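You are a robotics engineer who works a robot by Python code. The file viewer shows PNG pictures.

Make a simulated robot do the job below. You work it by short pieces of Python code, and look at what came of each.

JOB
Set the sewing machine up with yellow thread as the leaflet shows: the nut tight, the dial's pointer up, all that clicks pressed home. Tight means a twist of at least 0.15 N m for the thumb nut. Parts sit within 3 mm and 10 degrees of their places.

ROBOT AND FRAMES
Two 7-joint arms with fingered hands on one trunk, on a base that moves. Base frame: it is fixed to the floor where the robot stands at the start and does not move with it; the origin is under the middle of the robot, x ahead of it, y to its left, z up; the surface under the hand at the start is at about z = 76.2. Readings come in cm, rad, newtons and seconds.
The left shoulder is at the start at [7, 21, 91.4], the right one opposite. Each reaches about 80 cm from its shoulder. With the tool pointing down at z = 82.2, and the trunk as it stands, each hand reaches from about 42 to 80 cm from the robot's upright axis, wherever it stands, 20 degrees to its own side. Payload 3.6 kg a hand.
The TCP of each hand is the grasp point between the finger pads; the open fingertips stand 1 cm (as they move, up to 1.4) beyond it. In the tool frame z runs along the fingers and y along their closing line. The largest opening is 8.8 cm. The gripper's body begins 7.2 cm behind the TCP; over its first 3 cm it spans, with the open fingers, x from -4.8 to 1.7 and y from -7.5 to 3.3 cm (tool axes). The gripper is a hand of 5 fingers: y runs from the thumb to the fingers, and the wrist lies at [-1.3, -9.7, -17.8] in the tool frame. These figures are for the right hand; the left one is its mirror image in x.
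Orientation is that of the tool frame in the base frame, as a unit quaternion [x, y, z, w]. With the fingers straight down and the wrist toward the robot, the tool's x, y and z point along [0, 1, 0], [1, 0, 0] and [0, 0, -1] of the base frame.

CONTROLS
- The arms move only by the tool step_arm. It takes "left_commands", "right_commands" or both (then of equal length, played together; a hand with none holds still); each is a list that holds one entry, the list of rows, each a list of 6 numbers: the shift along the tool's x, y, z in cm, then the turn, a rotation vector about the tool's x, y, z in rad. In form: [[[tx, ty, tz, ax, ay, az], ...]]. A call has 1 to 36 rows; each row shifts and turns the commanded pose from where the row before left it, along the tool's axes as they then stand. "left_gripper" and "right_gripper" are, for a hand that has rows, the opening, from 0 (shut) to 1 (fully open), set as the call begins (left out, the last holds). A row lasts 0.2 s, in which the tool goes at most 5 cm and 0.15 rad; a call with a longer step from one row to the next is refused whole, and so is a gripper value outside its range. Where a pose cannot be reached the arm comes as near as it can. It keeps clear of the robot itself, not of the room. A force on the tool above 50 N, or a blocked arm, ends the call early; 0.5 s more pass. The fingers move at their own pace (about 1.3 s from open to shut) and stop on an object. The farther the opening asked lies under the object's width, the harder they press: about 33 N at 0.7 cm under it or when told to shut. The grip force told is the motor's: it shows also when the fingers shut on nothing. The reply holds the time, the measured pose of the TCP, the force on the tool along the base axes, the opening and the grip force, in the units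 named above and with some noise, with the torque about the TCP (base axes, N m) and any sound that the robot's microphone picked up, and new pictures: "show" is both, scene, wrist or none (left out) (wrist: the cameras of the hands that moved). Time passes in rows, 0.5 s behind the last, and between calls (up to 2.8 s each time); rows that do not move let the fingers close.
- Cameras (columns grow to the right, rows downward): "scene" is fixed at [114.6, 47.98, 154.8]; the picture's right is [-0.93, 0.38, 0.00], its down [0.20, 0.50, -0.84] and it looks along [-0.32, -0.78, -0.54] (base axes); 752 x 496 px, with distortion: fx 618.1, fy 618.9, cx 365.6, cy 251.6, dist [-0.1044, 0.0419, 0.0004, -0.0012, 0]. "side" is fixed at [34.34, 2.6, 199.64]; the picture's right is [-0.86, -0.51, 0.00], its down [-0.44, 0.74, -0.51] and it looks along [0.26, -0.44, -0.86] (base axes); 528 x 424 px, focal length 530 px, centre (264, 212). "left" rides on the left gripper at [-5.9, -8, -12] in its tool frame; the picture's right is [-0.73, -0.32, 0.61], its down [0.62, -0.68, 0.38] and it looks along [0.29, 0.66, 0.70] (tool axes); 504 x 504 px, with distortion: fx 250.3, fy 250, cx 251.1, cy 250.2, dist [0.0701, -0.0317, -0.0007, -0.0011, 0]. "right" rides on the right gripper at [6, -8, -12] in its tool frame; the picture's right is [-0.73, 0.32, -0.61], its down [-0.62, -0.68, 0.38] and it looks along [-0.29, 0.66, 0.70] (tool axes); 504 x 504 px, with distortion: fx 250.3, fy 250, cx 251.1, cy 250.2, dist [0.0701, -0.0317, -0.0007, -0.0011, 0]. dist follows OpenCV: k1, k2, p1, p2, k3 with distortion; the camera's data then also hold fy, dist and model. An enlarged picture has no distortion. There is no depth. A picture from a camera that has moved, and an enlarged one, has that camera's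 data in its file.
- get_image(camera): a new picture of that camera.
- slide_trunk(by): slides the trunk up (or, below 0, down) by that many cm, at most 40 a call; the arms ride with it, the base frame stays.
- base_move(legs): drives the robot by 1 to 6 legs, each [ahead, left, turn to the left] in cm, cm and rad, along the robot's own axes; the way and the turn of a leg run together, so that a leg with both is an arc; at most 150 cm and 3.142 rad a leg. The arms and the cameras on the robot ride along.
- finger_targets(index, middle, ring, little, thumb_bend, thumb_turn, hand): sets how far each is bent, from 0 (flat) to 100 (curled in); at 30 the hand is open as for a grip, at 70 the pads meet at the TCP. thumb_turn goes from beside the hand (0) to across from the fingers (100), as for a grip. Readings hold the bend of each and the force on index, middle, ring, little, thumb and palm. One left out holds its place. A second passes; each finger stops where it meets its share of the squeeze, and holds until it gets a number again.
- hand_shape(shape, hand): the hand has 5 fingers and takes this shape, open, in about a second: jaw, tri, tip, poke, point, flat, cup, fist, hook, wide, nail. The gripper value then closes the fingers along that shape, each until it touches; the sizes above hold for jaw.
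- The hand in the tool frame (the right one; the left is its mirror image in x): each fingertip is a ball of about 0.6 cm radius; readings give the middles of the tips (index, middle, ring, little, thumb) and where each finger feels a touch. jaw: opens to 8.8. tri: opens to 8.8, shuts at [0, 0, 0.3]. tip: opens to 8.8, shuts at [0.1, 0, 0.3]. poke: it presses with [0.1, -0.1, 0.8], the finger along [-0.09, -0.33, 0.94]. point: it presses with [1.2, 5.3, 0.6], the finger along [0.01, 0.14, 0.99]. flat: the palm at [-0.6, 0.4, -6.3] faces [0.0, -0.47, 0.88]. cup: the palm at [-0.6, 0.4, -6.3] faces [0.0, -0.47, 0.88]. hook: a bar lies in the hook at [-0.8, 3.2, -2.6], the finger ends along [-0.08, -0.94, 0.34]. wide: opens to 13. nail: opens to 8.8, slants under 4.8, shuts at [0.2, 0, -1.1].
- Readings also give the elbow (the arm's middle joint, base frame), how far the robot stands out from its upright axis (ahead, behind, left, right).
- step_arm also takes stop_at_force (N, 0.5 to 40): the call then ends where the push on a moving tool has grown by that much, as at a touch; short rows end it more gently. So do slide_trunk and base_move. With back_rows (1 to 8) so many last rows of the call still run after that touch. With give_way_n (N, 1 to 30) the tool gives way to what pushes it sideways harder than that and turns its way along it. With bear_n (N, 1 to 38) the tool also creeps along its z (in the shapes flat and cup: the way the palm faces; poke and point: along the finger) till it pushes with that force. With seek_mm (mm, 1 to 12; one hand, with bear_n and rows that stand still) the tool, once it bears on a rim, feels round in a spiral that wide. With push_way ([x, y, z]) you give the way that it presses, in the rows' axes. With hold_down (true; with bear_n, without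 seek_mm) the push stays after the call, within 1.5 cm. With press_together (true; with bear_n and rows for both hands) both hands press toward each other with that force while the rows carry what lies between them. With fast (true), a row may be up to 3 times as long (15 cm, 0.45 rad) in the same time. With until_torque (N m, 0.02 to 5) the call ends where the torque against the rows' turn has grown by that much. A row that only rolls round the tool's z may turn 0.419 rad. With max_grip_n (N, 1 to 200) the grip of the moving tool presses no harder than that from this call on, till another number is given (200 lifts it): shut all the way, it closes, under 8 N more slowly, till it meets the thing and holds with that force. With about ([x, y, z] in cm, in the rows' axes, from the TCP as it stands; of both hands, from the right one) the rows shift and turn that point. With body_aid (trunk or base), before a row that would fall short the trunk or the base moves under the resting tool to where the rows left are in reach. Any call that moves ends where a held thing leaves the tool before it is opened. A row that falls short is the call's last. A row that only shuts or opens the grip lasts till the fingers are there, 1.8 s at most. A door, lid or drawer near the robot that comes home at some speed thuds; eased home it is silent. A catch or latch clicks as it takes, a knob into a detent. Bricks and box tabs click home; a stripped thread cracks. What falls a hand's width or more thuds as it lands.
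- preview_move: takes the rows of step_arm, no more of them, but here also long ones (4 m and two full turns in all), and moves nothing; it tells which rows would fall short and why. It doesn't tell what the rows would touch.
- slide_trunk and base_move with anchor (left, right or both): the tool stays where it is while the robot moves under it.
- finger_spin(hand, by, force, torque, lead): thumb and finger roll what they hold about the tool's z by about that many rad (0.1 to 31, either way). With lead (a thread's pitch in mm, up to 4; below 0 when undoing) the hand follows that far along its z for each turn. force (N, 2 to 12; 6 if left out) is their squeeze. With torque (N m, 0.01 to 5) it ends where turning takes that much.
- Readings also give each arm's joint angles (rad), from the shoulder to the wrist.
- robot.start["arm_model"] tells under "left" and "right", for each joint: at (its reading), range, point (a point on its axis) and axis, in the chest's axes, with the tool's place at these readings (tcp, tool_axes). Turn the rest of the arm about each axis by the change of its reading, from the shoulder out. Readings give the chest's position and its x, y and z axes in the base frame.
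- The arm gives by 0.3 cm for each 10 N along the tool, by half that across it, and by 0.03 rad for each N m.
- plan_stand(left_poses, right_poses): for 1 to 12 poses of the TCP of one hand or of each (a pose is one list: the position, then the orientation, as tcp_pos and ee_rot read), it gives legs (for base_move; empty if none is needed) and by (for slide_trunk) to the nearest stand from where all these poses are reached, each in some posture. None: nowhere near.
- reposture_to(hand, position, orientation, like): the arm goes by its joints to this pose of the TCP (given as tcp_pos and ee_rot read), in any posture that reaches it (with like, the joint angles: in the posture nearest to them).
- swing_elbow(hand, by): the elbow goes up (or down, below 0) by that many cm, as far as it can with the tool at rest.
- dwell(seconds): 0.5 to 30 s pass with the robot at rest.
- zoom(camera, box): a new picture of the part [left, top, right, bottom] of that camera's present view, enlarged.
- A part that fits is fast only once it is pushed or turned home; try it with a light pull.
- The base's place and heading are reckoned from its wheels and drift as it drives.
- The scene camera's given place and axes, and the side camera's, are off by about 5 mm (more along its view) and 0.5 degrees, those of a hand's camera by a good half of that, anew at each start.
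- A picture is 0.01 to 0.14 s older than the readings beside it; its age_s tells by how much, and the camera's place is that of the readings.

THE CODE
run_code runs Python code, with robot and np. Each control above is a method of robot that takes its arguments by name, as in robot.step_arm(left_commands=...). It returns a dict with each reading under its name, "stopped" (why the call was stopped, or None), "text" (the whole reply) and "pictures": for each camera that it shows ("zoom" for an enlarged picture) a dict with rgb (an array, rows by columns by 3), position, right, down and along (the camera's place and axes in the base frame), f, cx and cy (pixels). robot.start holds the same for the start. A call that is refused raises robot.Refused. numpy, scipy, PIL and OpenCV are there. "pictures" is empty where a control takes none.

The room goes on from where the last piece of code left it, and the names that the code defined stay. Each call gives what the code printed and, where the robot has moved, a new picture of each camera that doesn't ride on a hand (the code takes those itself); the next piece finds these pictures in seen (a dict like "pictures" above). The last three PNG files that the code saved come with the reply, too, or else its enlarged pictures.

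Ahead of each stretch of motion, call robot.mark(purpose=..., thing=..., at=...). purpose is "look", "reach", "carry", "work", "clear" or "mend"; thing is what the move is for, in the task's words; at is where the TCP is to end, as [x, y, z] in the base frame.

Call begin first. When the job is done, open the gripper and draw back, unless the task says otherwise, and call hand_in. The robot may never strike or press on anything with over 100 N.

Request:
begin()

```text
The code runs in /workdir/runs/start0.
clock: 0.0
left_tcp_pos: [56.34, 6.76, 99.05]
left_ee_rot: [0.707, 0.707, 0.0, -0.001]
left_wrist_force: [-0.9, -0.6, -0.4]
left_moment: [-0.03, 0.03, -0.03]
left_width: 8.77
left_finger_force: 0.0
left_shape: jaw
left_bend: [30.0, 30.0, 30.0, 30.0, 30.0, 97.0]
left_finger forces: [0.0, 0.0, 0.0, 0.0, 0.1, 0.0]
left_fingertips: [[-0.52, 4.83, 0.25], [0.89, 4.94, 0.31], [2.3, 5.03, 0.02], [3.61, 4.83, -1.64], [0.03, -5.0, 0.09]]
left_joint angles: [2.272, 0.419, -1.761, 1.438, 1.644, -1.41, 1.009]
left_elbow: [29.86, 30.89, 109.82]
right_tcp_pos: [37.32, -40.92, 103.22]
right_ee_rot: [0.707, 0.708, 0.0, -0.002]
right_wrist_force: [0.4, 0.4, -0.2]
right_moment: [0.01, -0.03, 0.01]
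right_width: 8.78
right_finger_force: 0.1
right_shape: jaw
right_bend: [30.0, 30.0, 30.0, 30.0, 30.0, 97.0]
right_finger forces: [0.1, 0.1, 0.0, 0.1, 0.0, 0.0]
right_fingertips: [[0.48, 4.87, 0.24], [-0.86, 4.99, 0.34], [-2.34, 4.94, -0.03], [-3.57, 4.83, -1.63], [0.03, -4.99, 0.11]]
right_joint angles: [0.468, 2.119, 0.12, 1.796, 2.084, -1.382, 0.258]
right_elbow: [1.99, -46.98, 107.09]
trunk travel left (down, up): [-45.0, 49.0]
robot x, y, heading: [-0.11, -0.33, -0.001]
stands out: [62.8, 26.7, 37.8, 54.4]
chest position: [0.06, -0.17, 91.4]
chest axes: [[1.0, 0.0, -0.002], [0.0, 1.0, 0.0011], [0.002, -0.0011, 1.0]]
at 0 s; pictures: scene, side
```

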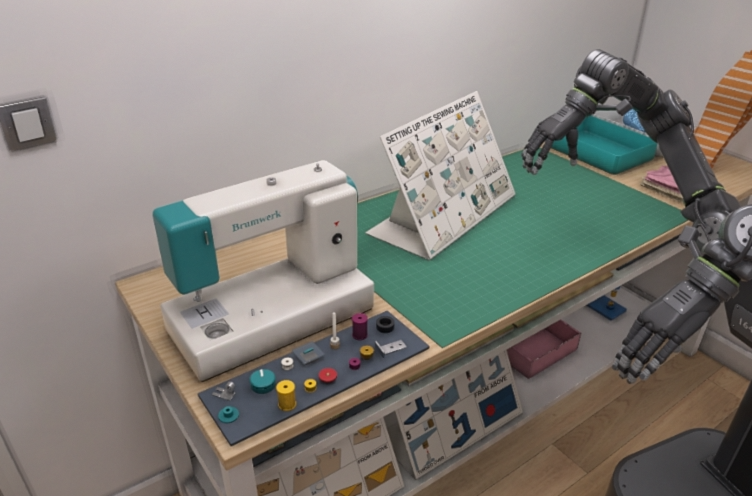

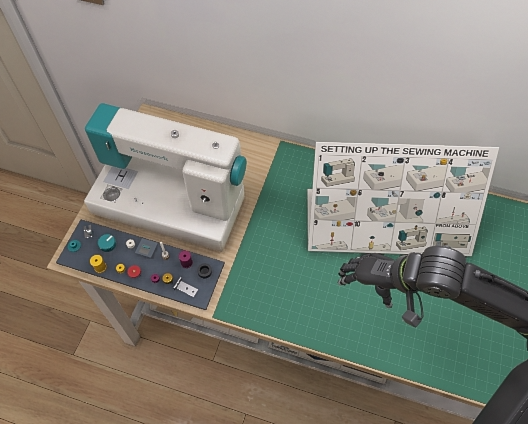

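```python
from PIL import Image
import cv2, json
print(robot.start.keys())
print(robot.start["arm_model"])
def save(p,name):
    Image.fromarray(p['rgb']).save(name)
r=robot.zoom(camera="side",box=[300,135,505,260])
p=r['pictures']['zoom']; print({k:v for k,v in p.items() if k!='rgb'}, p['rgb'].shape); save(p,'a.png')
r=robot.zoom(camera="side",box=[50,205,230,320]); save(r['pictures']['zoom'],'b.png')
r=robot.zoom(camera="scene",box=[190,295,440,450]); save(r['pictures']['zoom'],'c.png')
```

```text
dict_keys(['stopped', 'text', 'clock', 'left_tcp_pos', 'left_ee_rot', 'left_wrist_force', 'left_moment', 'left_width', 'left_finger_force', 'left_shape', 'left_bend', 'left_finger forces', 'left_fingertips', 'left_joint angles', 'left_elbow', 'right_tcp_pos', 'right_ee_rot', 'right_wrist_force', 'right_moment', 'right_width', 'right_finger_force', 'right_shape', 'right_bend', 'right_finger forces', 'right_fingertips', 'right_joint angles', 'right_elbow', 'trunk travel left (down, up)', 'robot x, y, heading', 'stands out', 'chest position', 'chest axes', 'pictures', 'arm_model'])
{'left': {'at': [2.27207, 0.4187, -1.76121, 1.43798, 1.6434, -1.41092, 1.00863], 'range': [[-1.15192, 2.96706], [-0.40143, 2.56563], [-2.56563, 2.56563], [0.03491, 2.51327], [-2.86234, 2.86234], [-1.41372, 1.41372], [-3.00197, 3.00197]], 'point': [[6.82, 14.34, 0.01], [6.82, 21.13, 0.0], [13.23, 24.88, 5.44], [29.44, 31.01, 18.45], [36.09, 24.75, 21.9], [46.29, 8.22, 25.71], [49.62, 8.21, 21.32]], 'axis': [[0.0, -1.0, 0.0011], [-0.6468, 0.0009, 0.7627], [-0.6968, -0.4073, -0.5904], [0.5764, 0.172, -0.7989], [-0.5155, 0.8351, -0.1922], [-0.6742, -0.5336, -0.5105], [-0.6042, 0.001, 0.7968]], 'slides': [False, False, False, False, False, False, False], 'tcp': [56.04, 6.93, 7.96], 'tool_axes': [[0.0001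, 1.0, -0.0013], [1.0, -0.0001, 0.003], [0.003, -0.0013, -1.0]]}, 'right': {'at': [0.46757, 2.11848, 0.12113, 1.79612, 2.0848, -1.38178, 0.25883], 'range': [[-1.15192, 2.96706], [-0.40143, 2.56563], [-2.56563, 2.56563], [0.03491, 2.51327], [-2.86234, 2.86234], [-1.41372, 1.41372], [-3.00197, 3.00197]], 'point': [[6.82, -14.13, 0.04], [6.82, -20.93, 0.05], [4.65, -28.78, 4.33], [2.03, -46.92, 15.9], [10.01, -46.94, 21.52], [27.24, -41.94, 29.91], [30.57, -41.95, 25.52]], 'axis': [[0.0, -1.0, 0.0011], [-0.8918, -0.0005, -0.4525], [-0.2356, -0.8532, 0.4653], [-0.4912, 0.5177, 0.7005], [0.87, 0.2525, 0.4235], [0.2046, -0.9664, 0.1558], [0.6041, -0.0006, -0.7969]], 'slides': [False, False, False, False, False, False, False], 'tcp': [36.98, -40.7, 12.15], 'tool_axes': [[-0.0006, 1.0, -0.0012], [1.0, 0.0006, 0.0028], [0.0028, -0.0012, -1.0]]}}
{'position': array([ 34.34,   2.6 , 199.64]), 'right': array([-0.8625, -0.5061,  0.    ]), 'down': array([-0.4364,  0.7437, -0.5064]), 'along': array([ 0.2563, -0.4368, -0.8623]), 'f': 1365.1, 'cx': -92.7, 'cy': 249.3, 'age_s': 0.027} (424, 528, 3)
at 0 s; pictures: a.png, b.png, c.png
```

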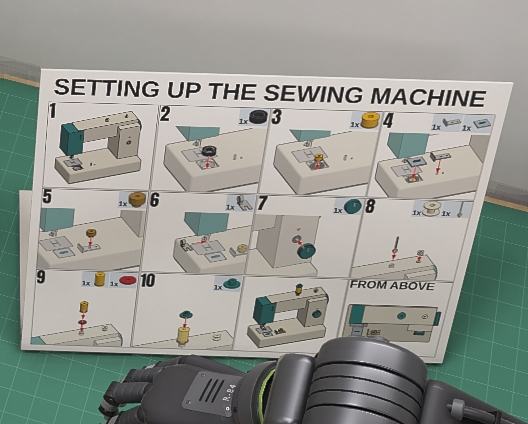

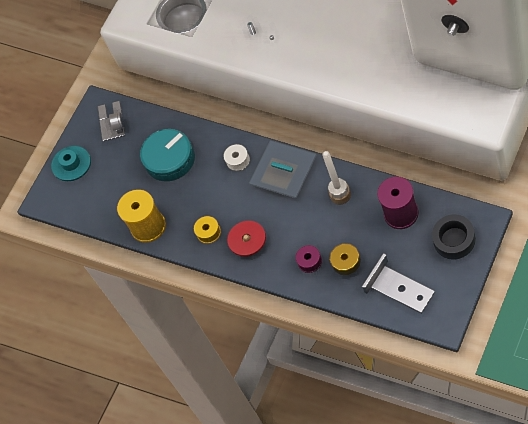

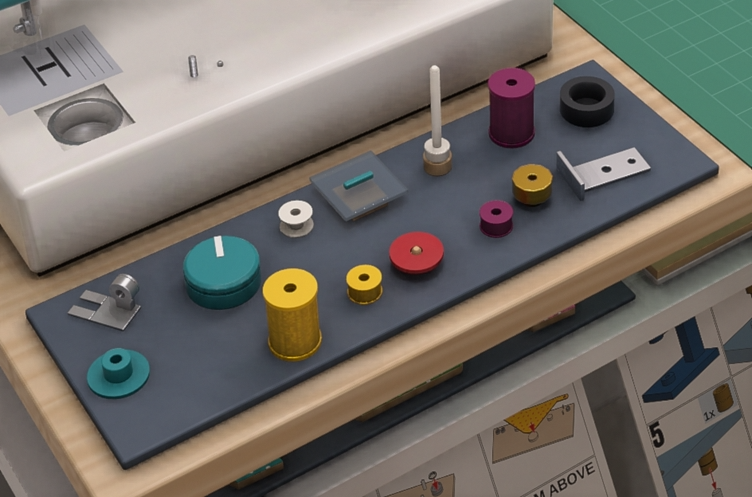

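```python
def Z(cam,box):
    r=robot.zoom(camera=cam,box=[int(b) for b in box]); return r['pictures']['zoom']
def up(im,s): return cv2.resize(im,None,fx=s,fy=s,interpolation=cv2.INTER_CUBIC)
def S(im,name): Image.fromarray(im).save(name)
a=Z('side',[312,150,412,230]); S(up(a['rgb'],2.5),'a.png')
a=Z('side',[398,150,498,230]); S(up(a['rgb'],2.5),'b.png')
a=Z('side',[305,185,405,265]); S(up(a['rgb'],2.5),'c.png')
```

```text
at 0 s; pictures: a.png, b.png, c.png
```

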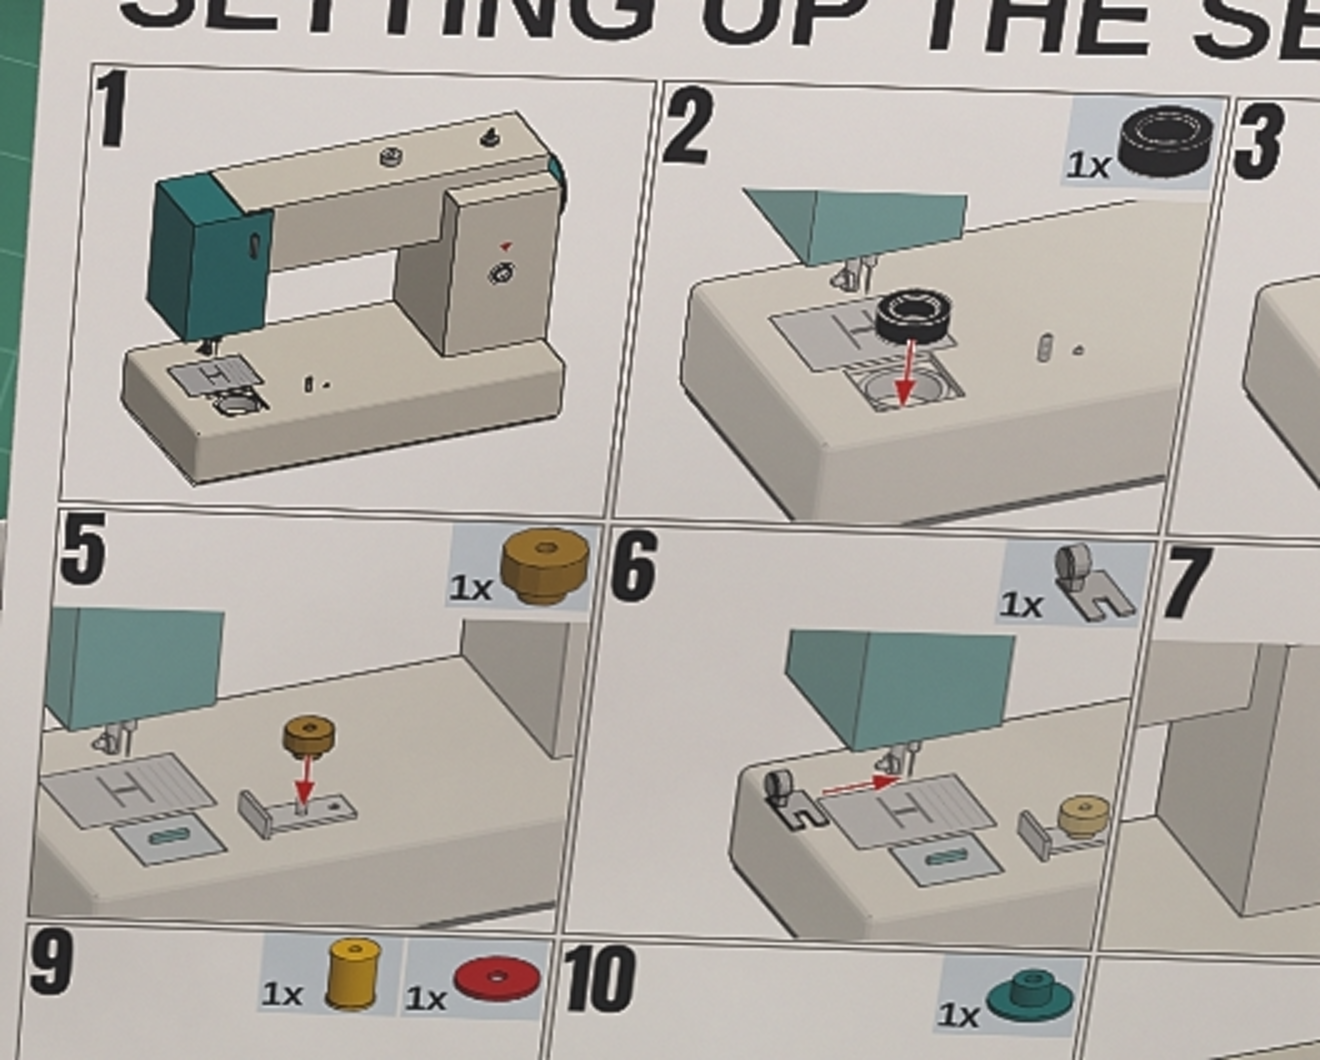

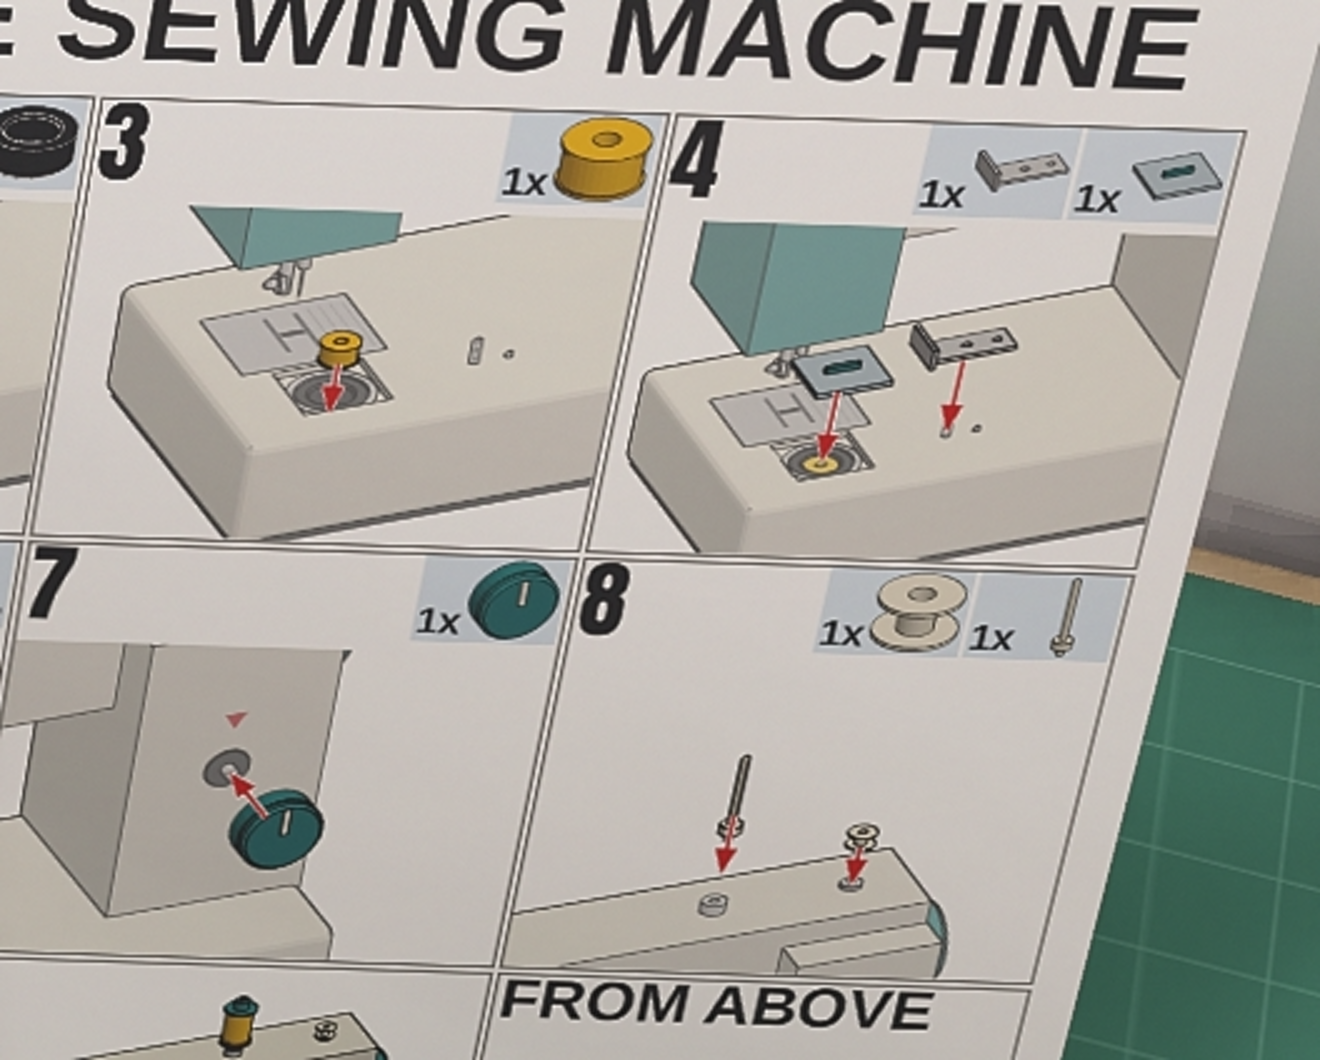

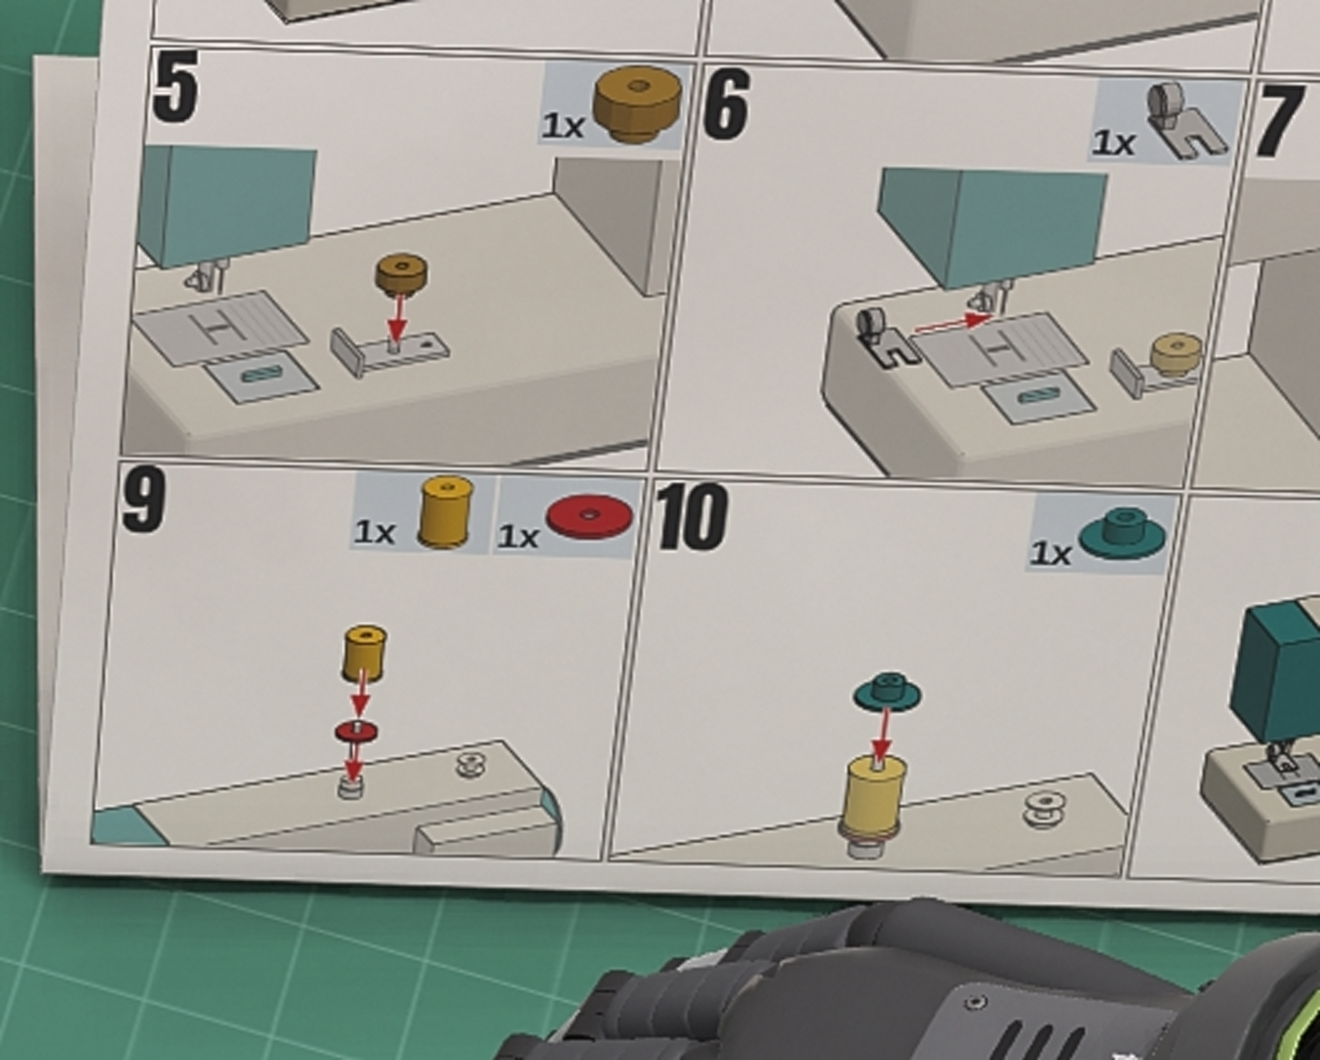

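```python
a=Z('side',[392,205,480,275]); S(up(a['rgb'],2.5),'a.png')
a=Z('side',[70,90,260,245]); S(up(a['rgb'],2.5),'b.png')
a=Z('scene',[140,150,400,380]); S(up(a['rgb'],2),'c.png')
```

```text
at 0 s; pictures: a.png, b.png, c.png
```

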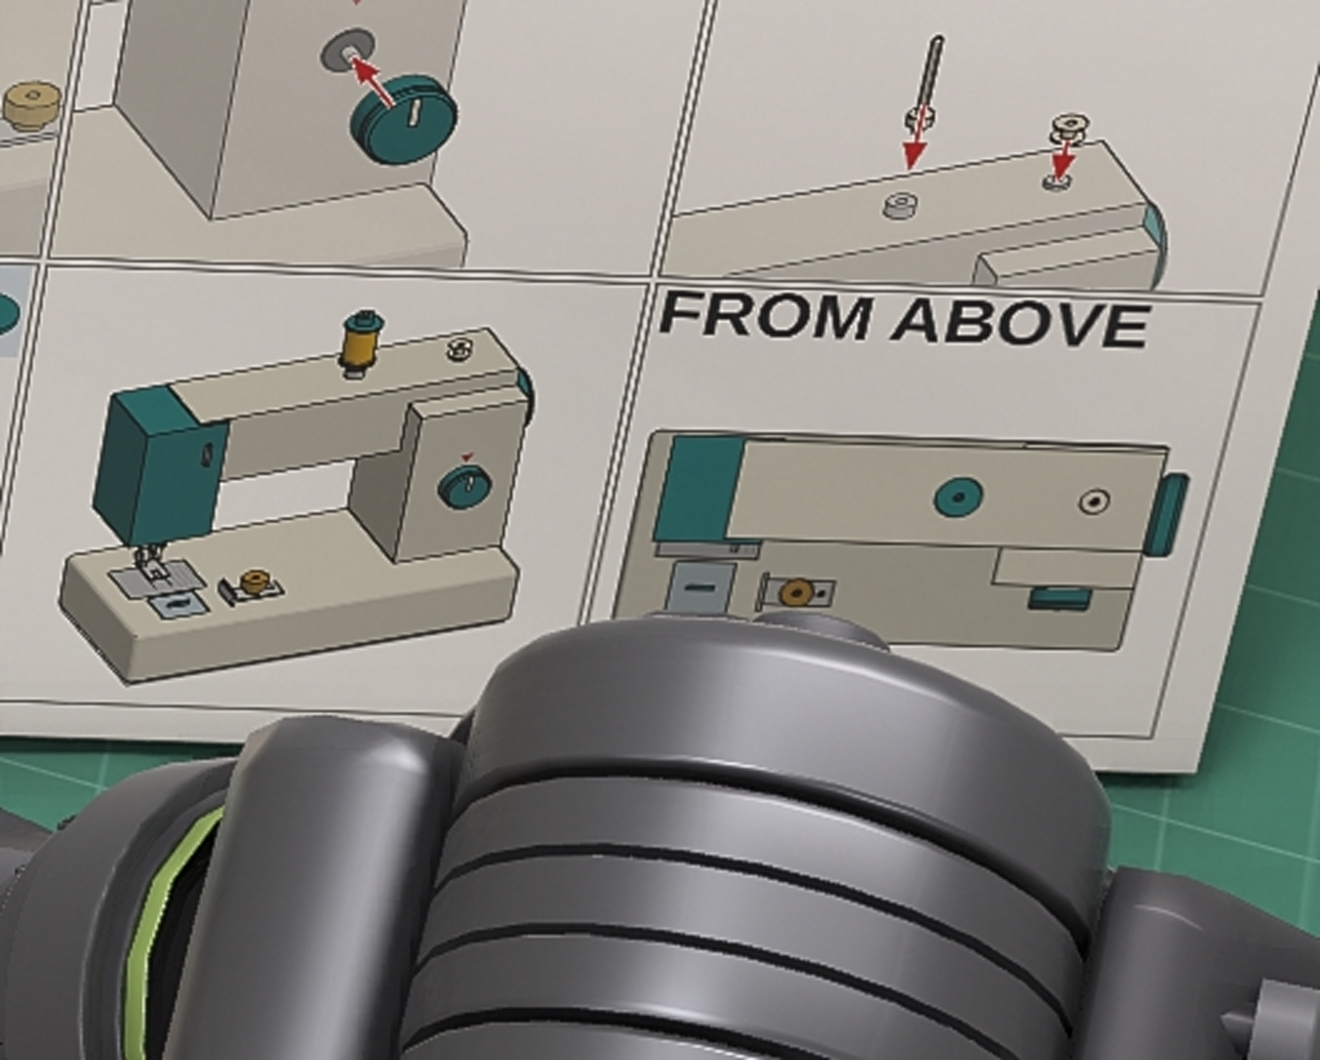

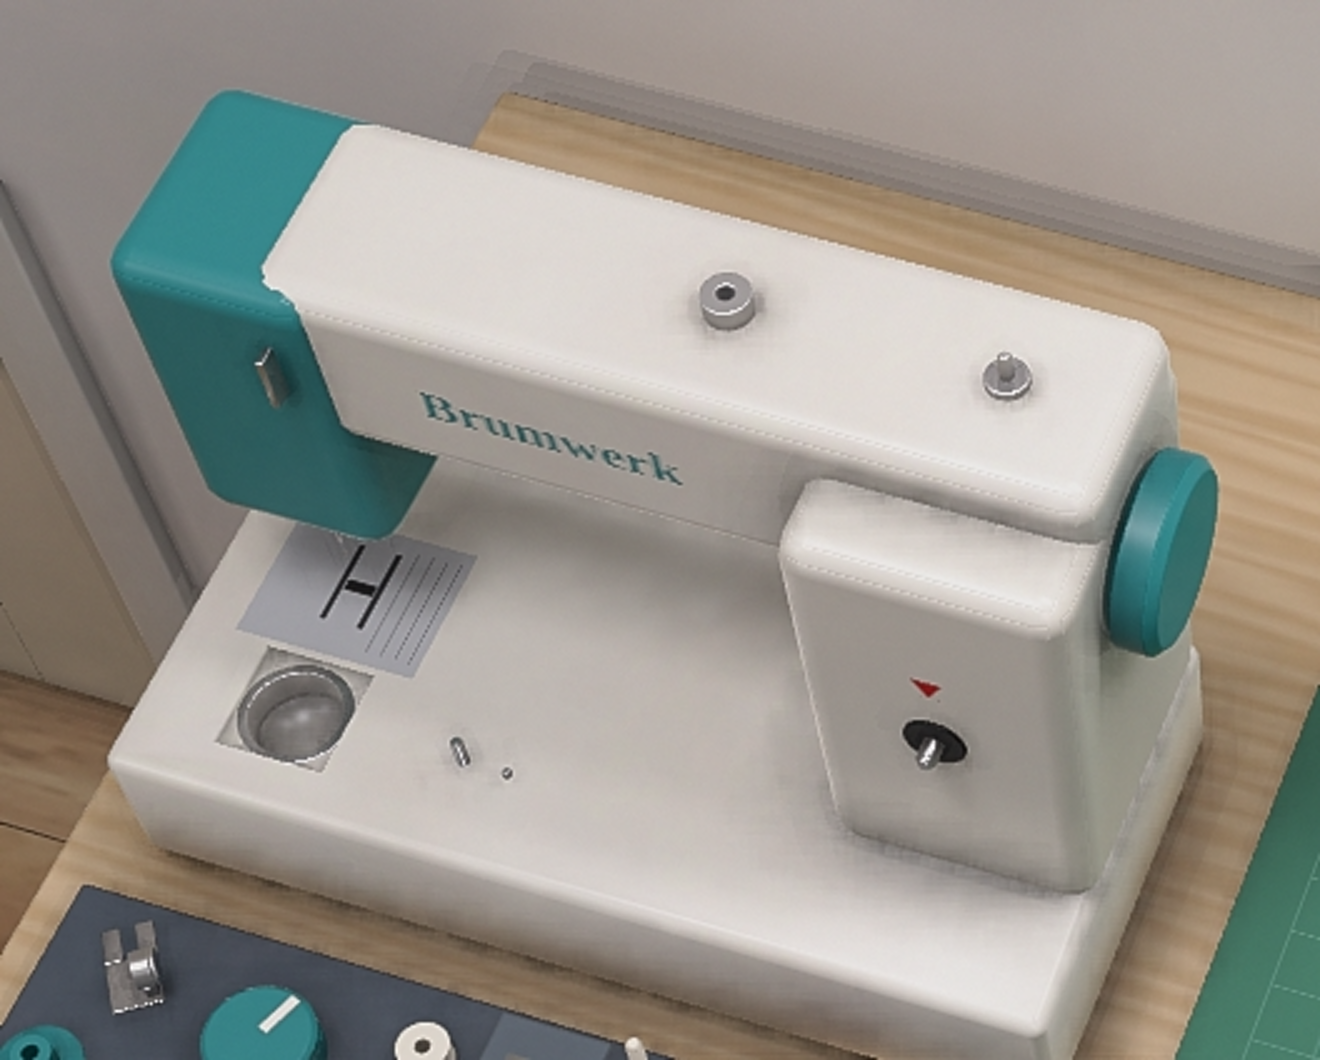

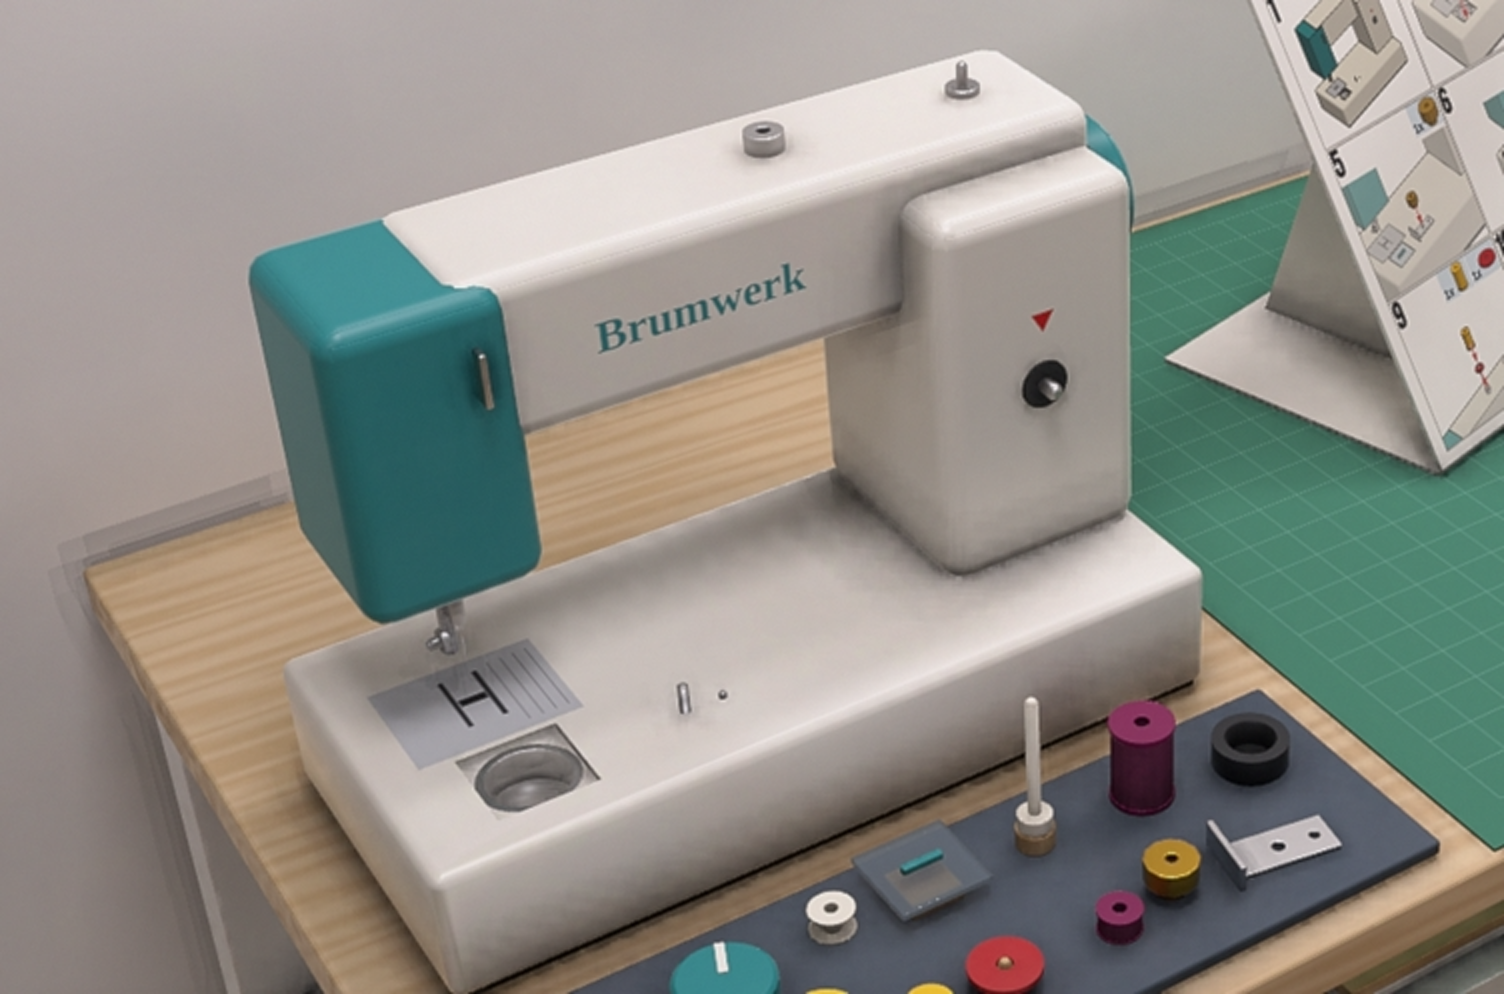

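```python
import pickle
PICS={}
def ZZ(name,cam,cx,cy,w=None,s=2):
    W,H=(752,496) if cam=='scene' else ((528,424) if cam=='side' else (504,504))
    if w is None: w=W/6
    h=w*H/W
    p=Z(cam,[round(cx-w/2),round(cy-h/2),round(cx+w/2),round(cy+h/2)])
    PICS[name]=p
    return p
def grid(im,s=2,step=50):
    o=up(im,s).copy()
    for x in range(0,im.shape[1],step):
        cv2.line(o,(int((x+.5)*s),0),(int((x+.5)*s),8),(255,0,0),1); cv2.putText(o,str(x),(int(x*s)+2,20),0,0.4,(255,0,0),1)
    for y in range(0,im.shape[0],step):
        cv2.line(o,(0,int((y+.5)*s)),(8,int((y+.5)*s)),(255,0,0),1); cv2.putText(o,str(y),(10,int(y*s)+4),0,0.4,(255,0,0),1)
    return o
S(up(ZZ('sc1','scene',265,395)['rgb'],2),'a.png')
S(up(ZZ('sc2','scene',355,345)['rgb'],2),'b.png')
S(up(ZZ('sc3','scene',220,310)['rgb'],2),'c.png')
for k in PICS: print(k,{kk:v for kk,v in PICS[k].items() if kk!='rgb'},PICS[k]['rgb'].shape)
```

```text
sc1 {'position': array([114.6 ,  47.98, 154.8 ]), 'right': array([-0.9251,  0.3797,  0.    ]), 'down': array([ 0.205 ,  0.4995, -0.8417]), 'along': array([-0.3196, -0.7787, -0.5399]), 'f': 3624.1, 'cx': 972.9, 'cy': -600.0, 'age_s': 0.029} (497, 752, 3)
sc2 {'position': array([114.6 ,  47.98, 154.8 ]), 'right': array([-0.9251,  0.3797,  0.    ]), 'down': array([ 0.205 ,  0.4995, -0.8417]), 'along': array([-0.3196, -0.7787, -0.5399]), 'f': 3669.0, 'cx': 439.1, 'cy': -307.5, 'age_s': 0.029} (497, 752, 3)
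sc3 {'position': array([114.6 ,  47.98, 154.8 ]), 'right': array([-0.9251,  0.3797,  0.    ]), 'down': array([ 0.205 ,  0.4995, -0.8417]), 'along': array([-0.3196, -0.7787, -0.5399]), 'f': 3616.8, 'cx': 1235.8, 'cy': -96.4, 'age_s': 0.029} (497, 752, 3)
at 0 s; pictures: a.png, b.png, c.png
```

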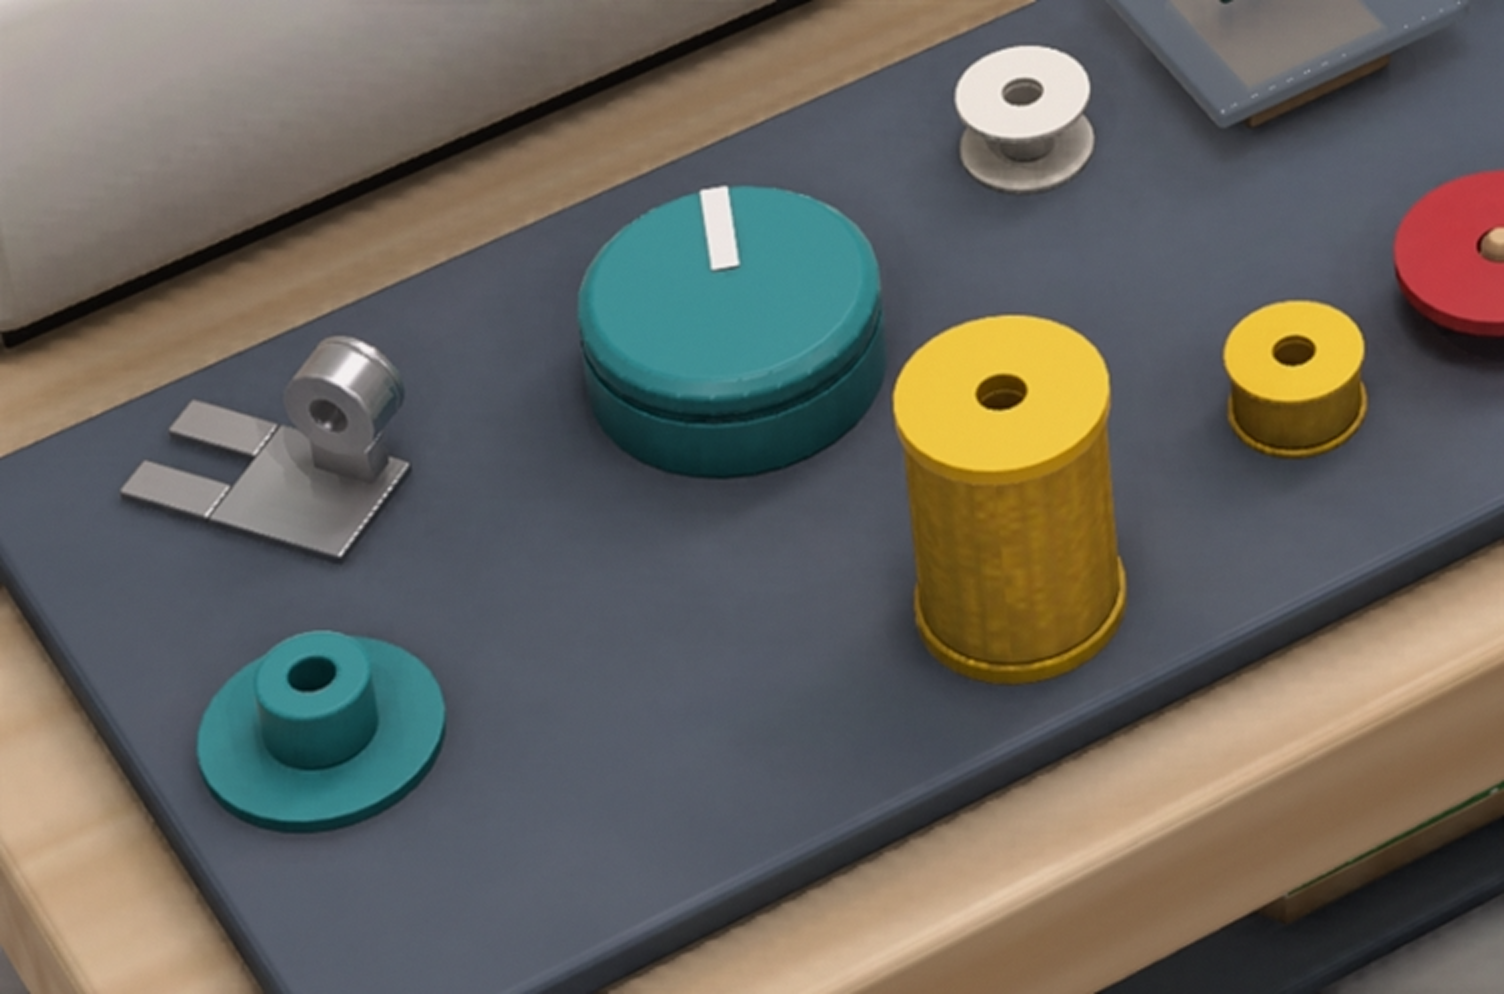

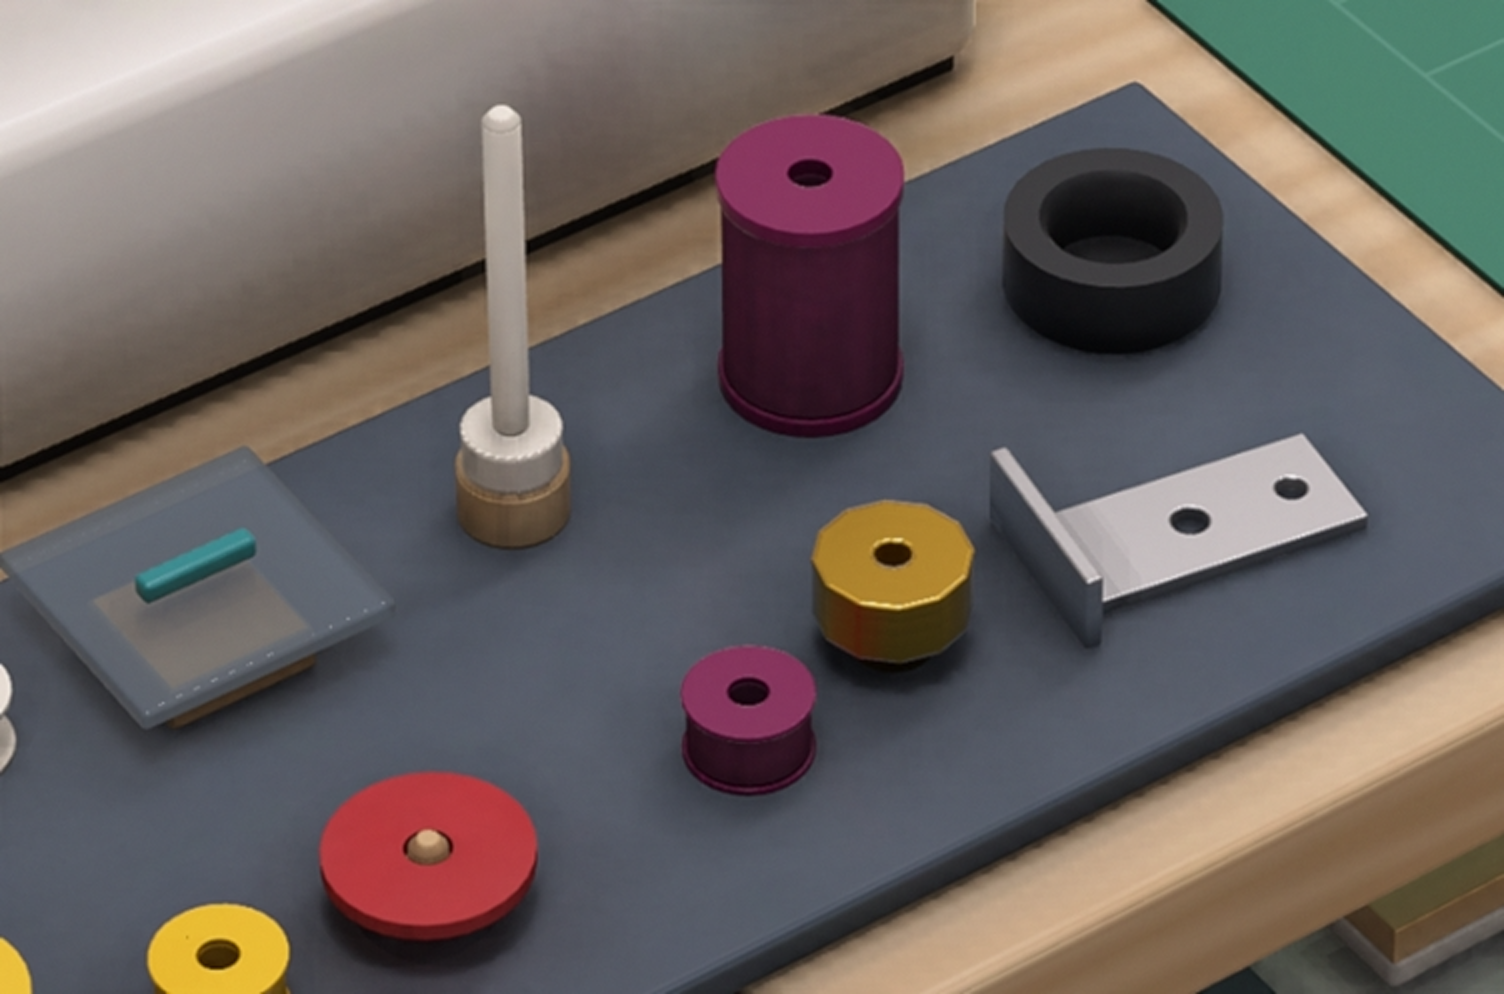

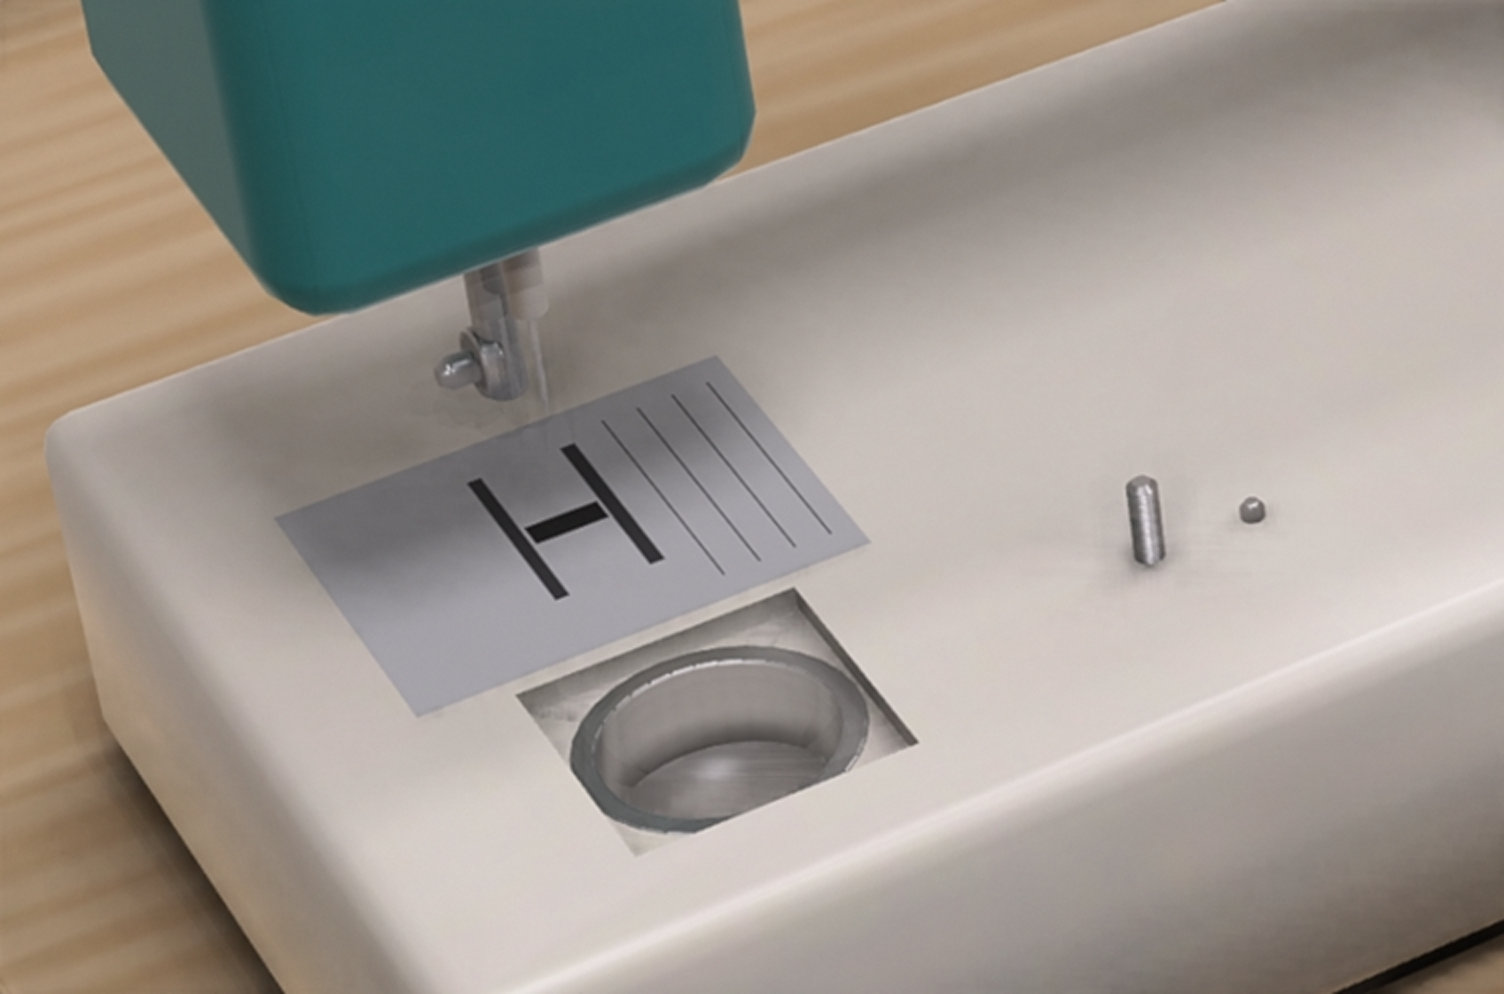

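```python
S(up(ZZ('sd1','side',103,248)['rgb'],2),'a.png')
S(up(ZZ('sd2','side',175,268)['rgb'],2),'b.png')
S(up(ZZ('sd3','side',122,187)['rgb'],2),'c.png')
for k in ['sd1','sd2','sd3']: print(k,{kk:v for kk,v in PICS[k].items() if kk!='rgb'},PICS[k]['rgb'].shape)
```

```text
sd1 {'position': array([ 34.34,   2.6 , 199.64]), 'right': array([-0.8625, -0.5061,  0.    ]), 'down': array([-0.4364,  0.7437, -0.5064]), 'along': array([ 0.2563, -0.4368, -0.8623]), 'f': 3180.0, 'cx': 1230.0, 'cy': -4.0, 'age_s': 0.027} (424, 528, 3)
sd2 {'position': array([ 34.34,   2.6 , 199.64]), 'right': array([-0.8625, -0.5061,  0.    ]), 'down': array([-0.4364,  0.7437, -0.5064]), 'along': array([ 0.2563, -0.4368, -0.8623]), 'f': 3180.0, 'cx': 798.0, 'cy': -124.0, 'age_s': 0.027} (424, 528, 3)
sd3 {'position': array([ 34.34,   2.6 , 199.64]), 'right': array([-0.8625, -0.5061,  0.    ]), 'down': array([-0.4364,  0.7437, -0.5064]), 'along': array([ 0.2563, -0.4368, -0.8623]), 'f': 3180.0, 'cx': 1116.0, 'cy': 362.0, 'age_s': 0.027} (424, 528, 3)
at 0 s; pictures: a.png, b.png, c.png
```

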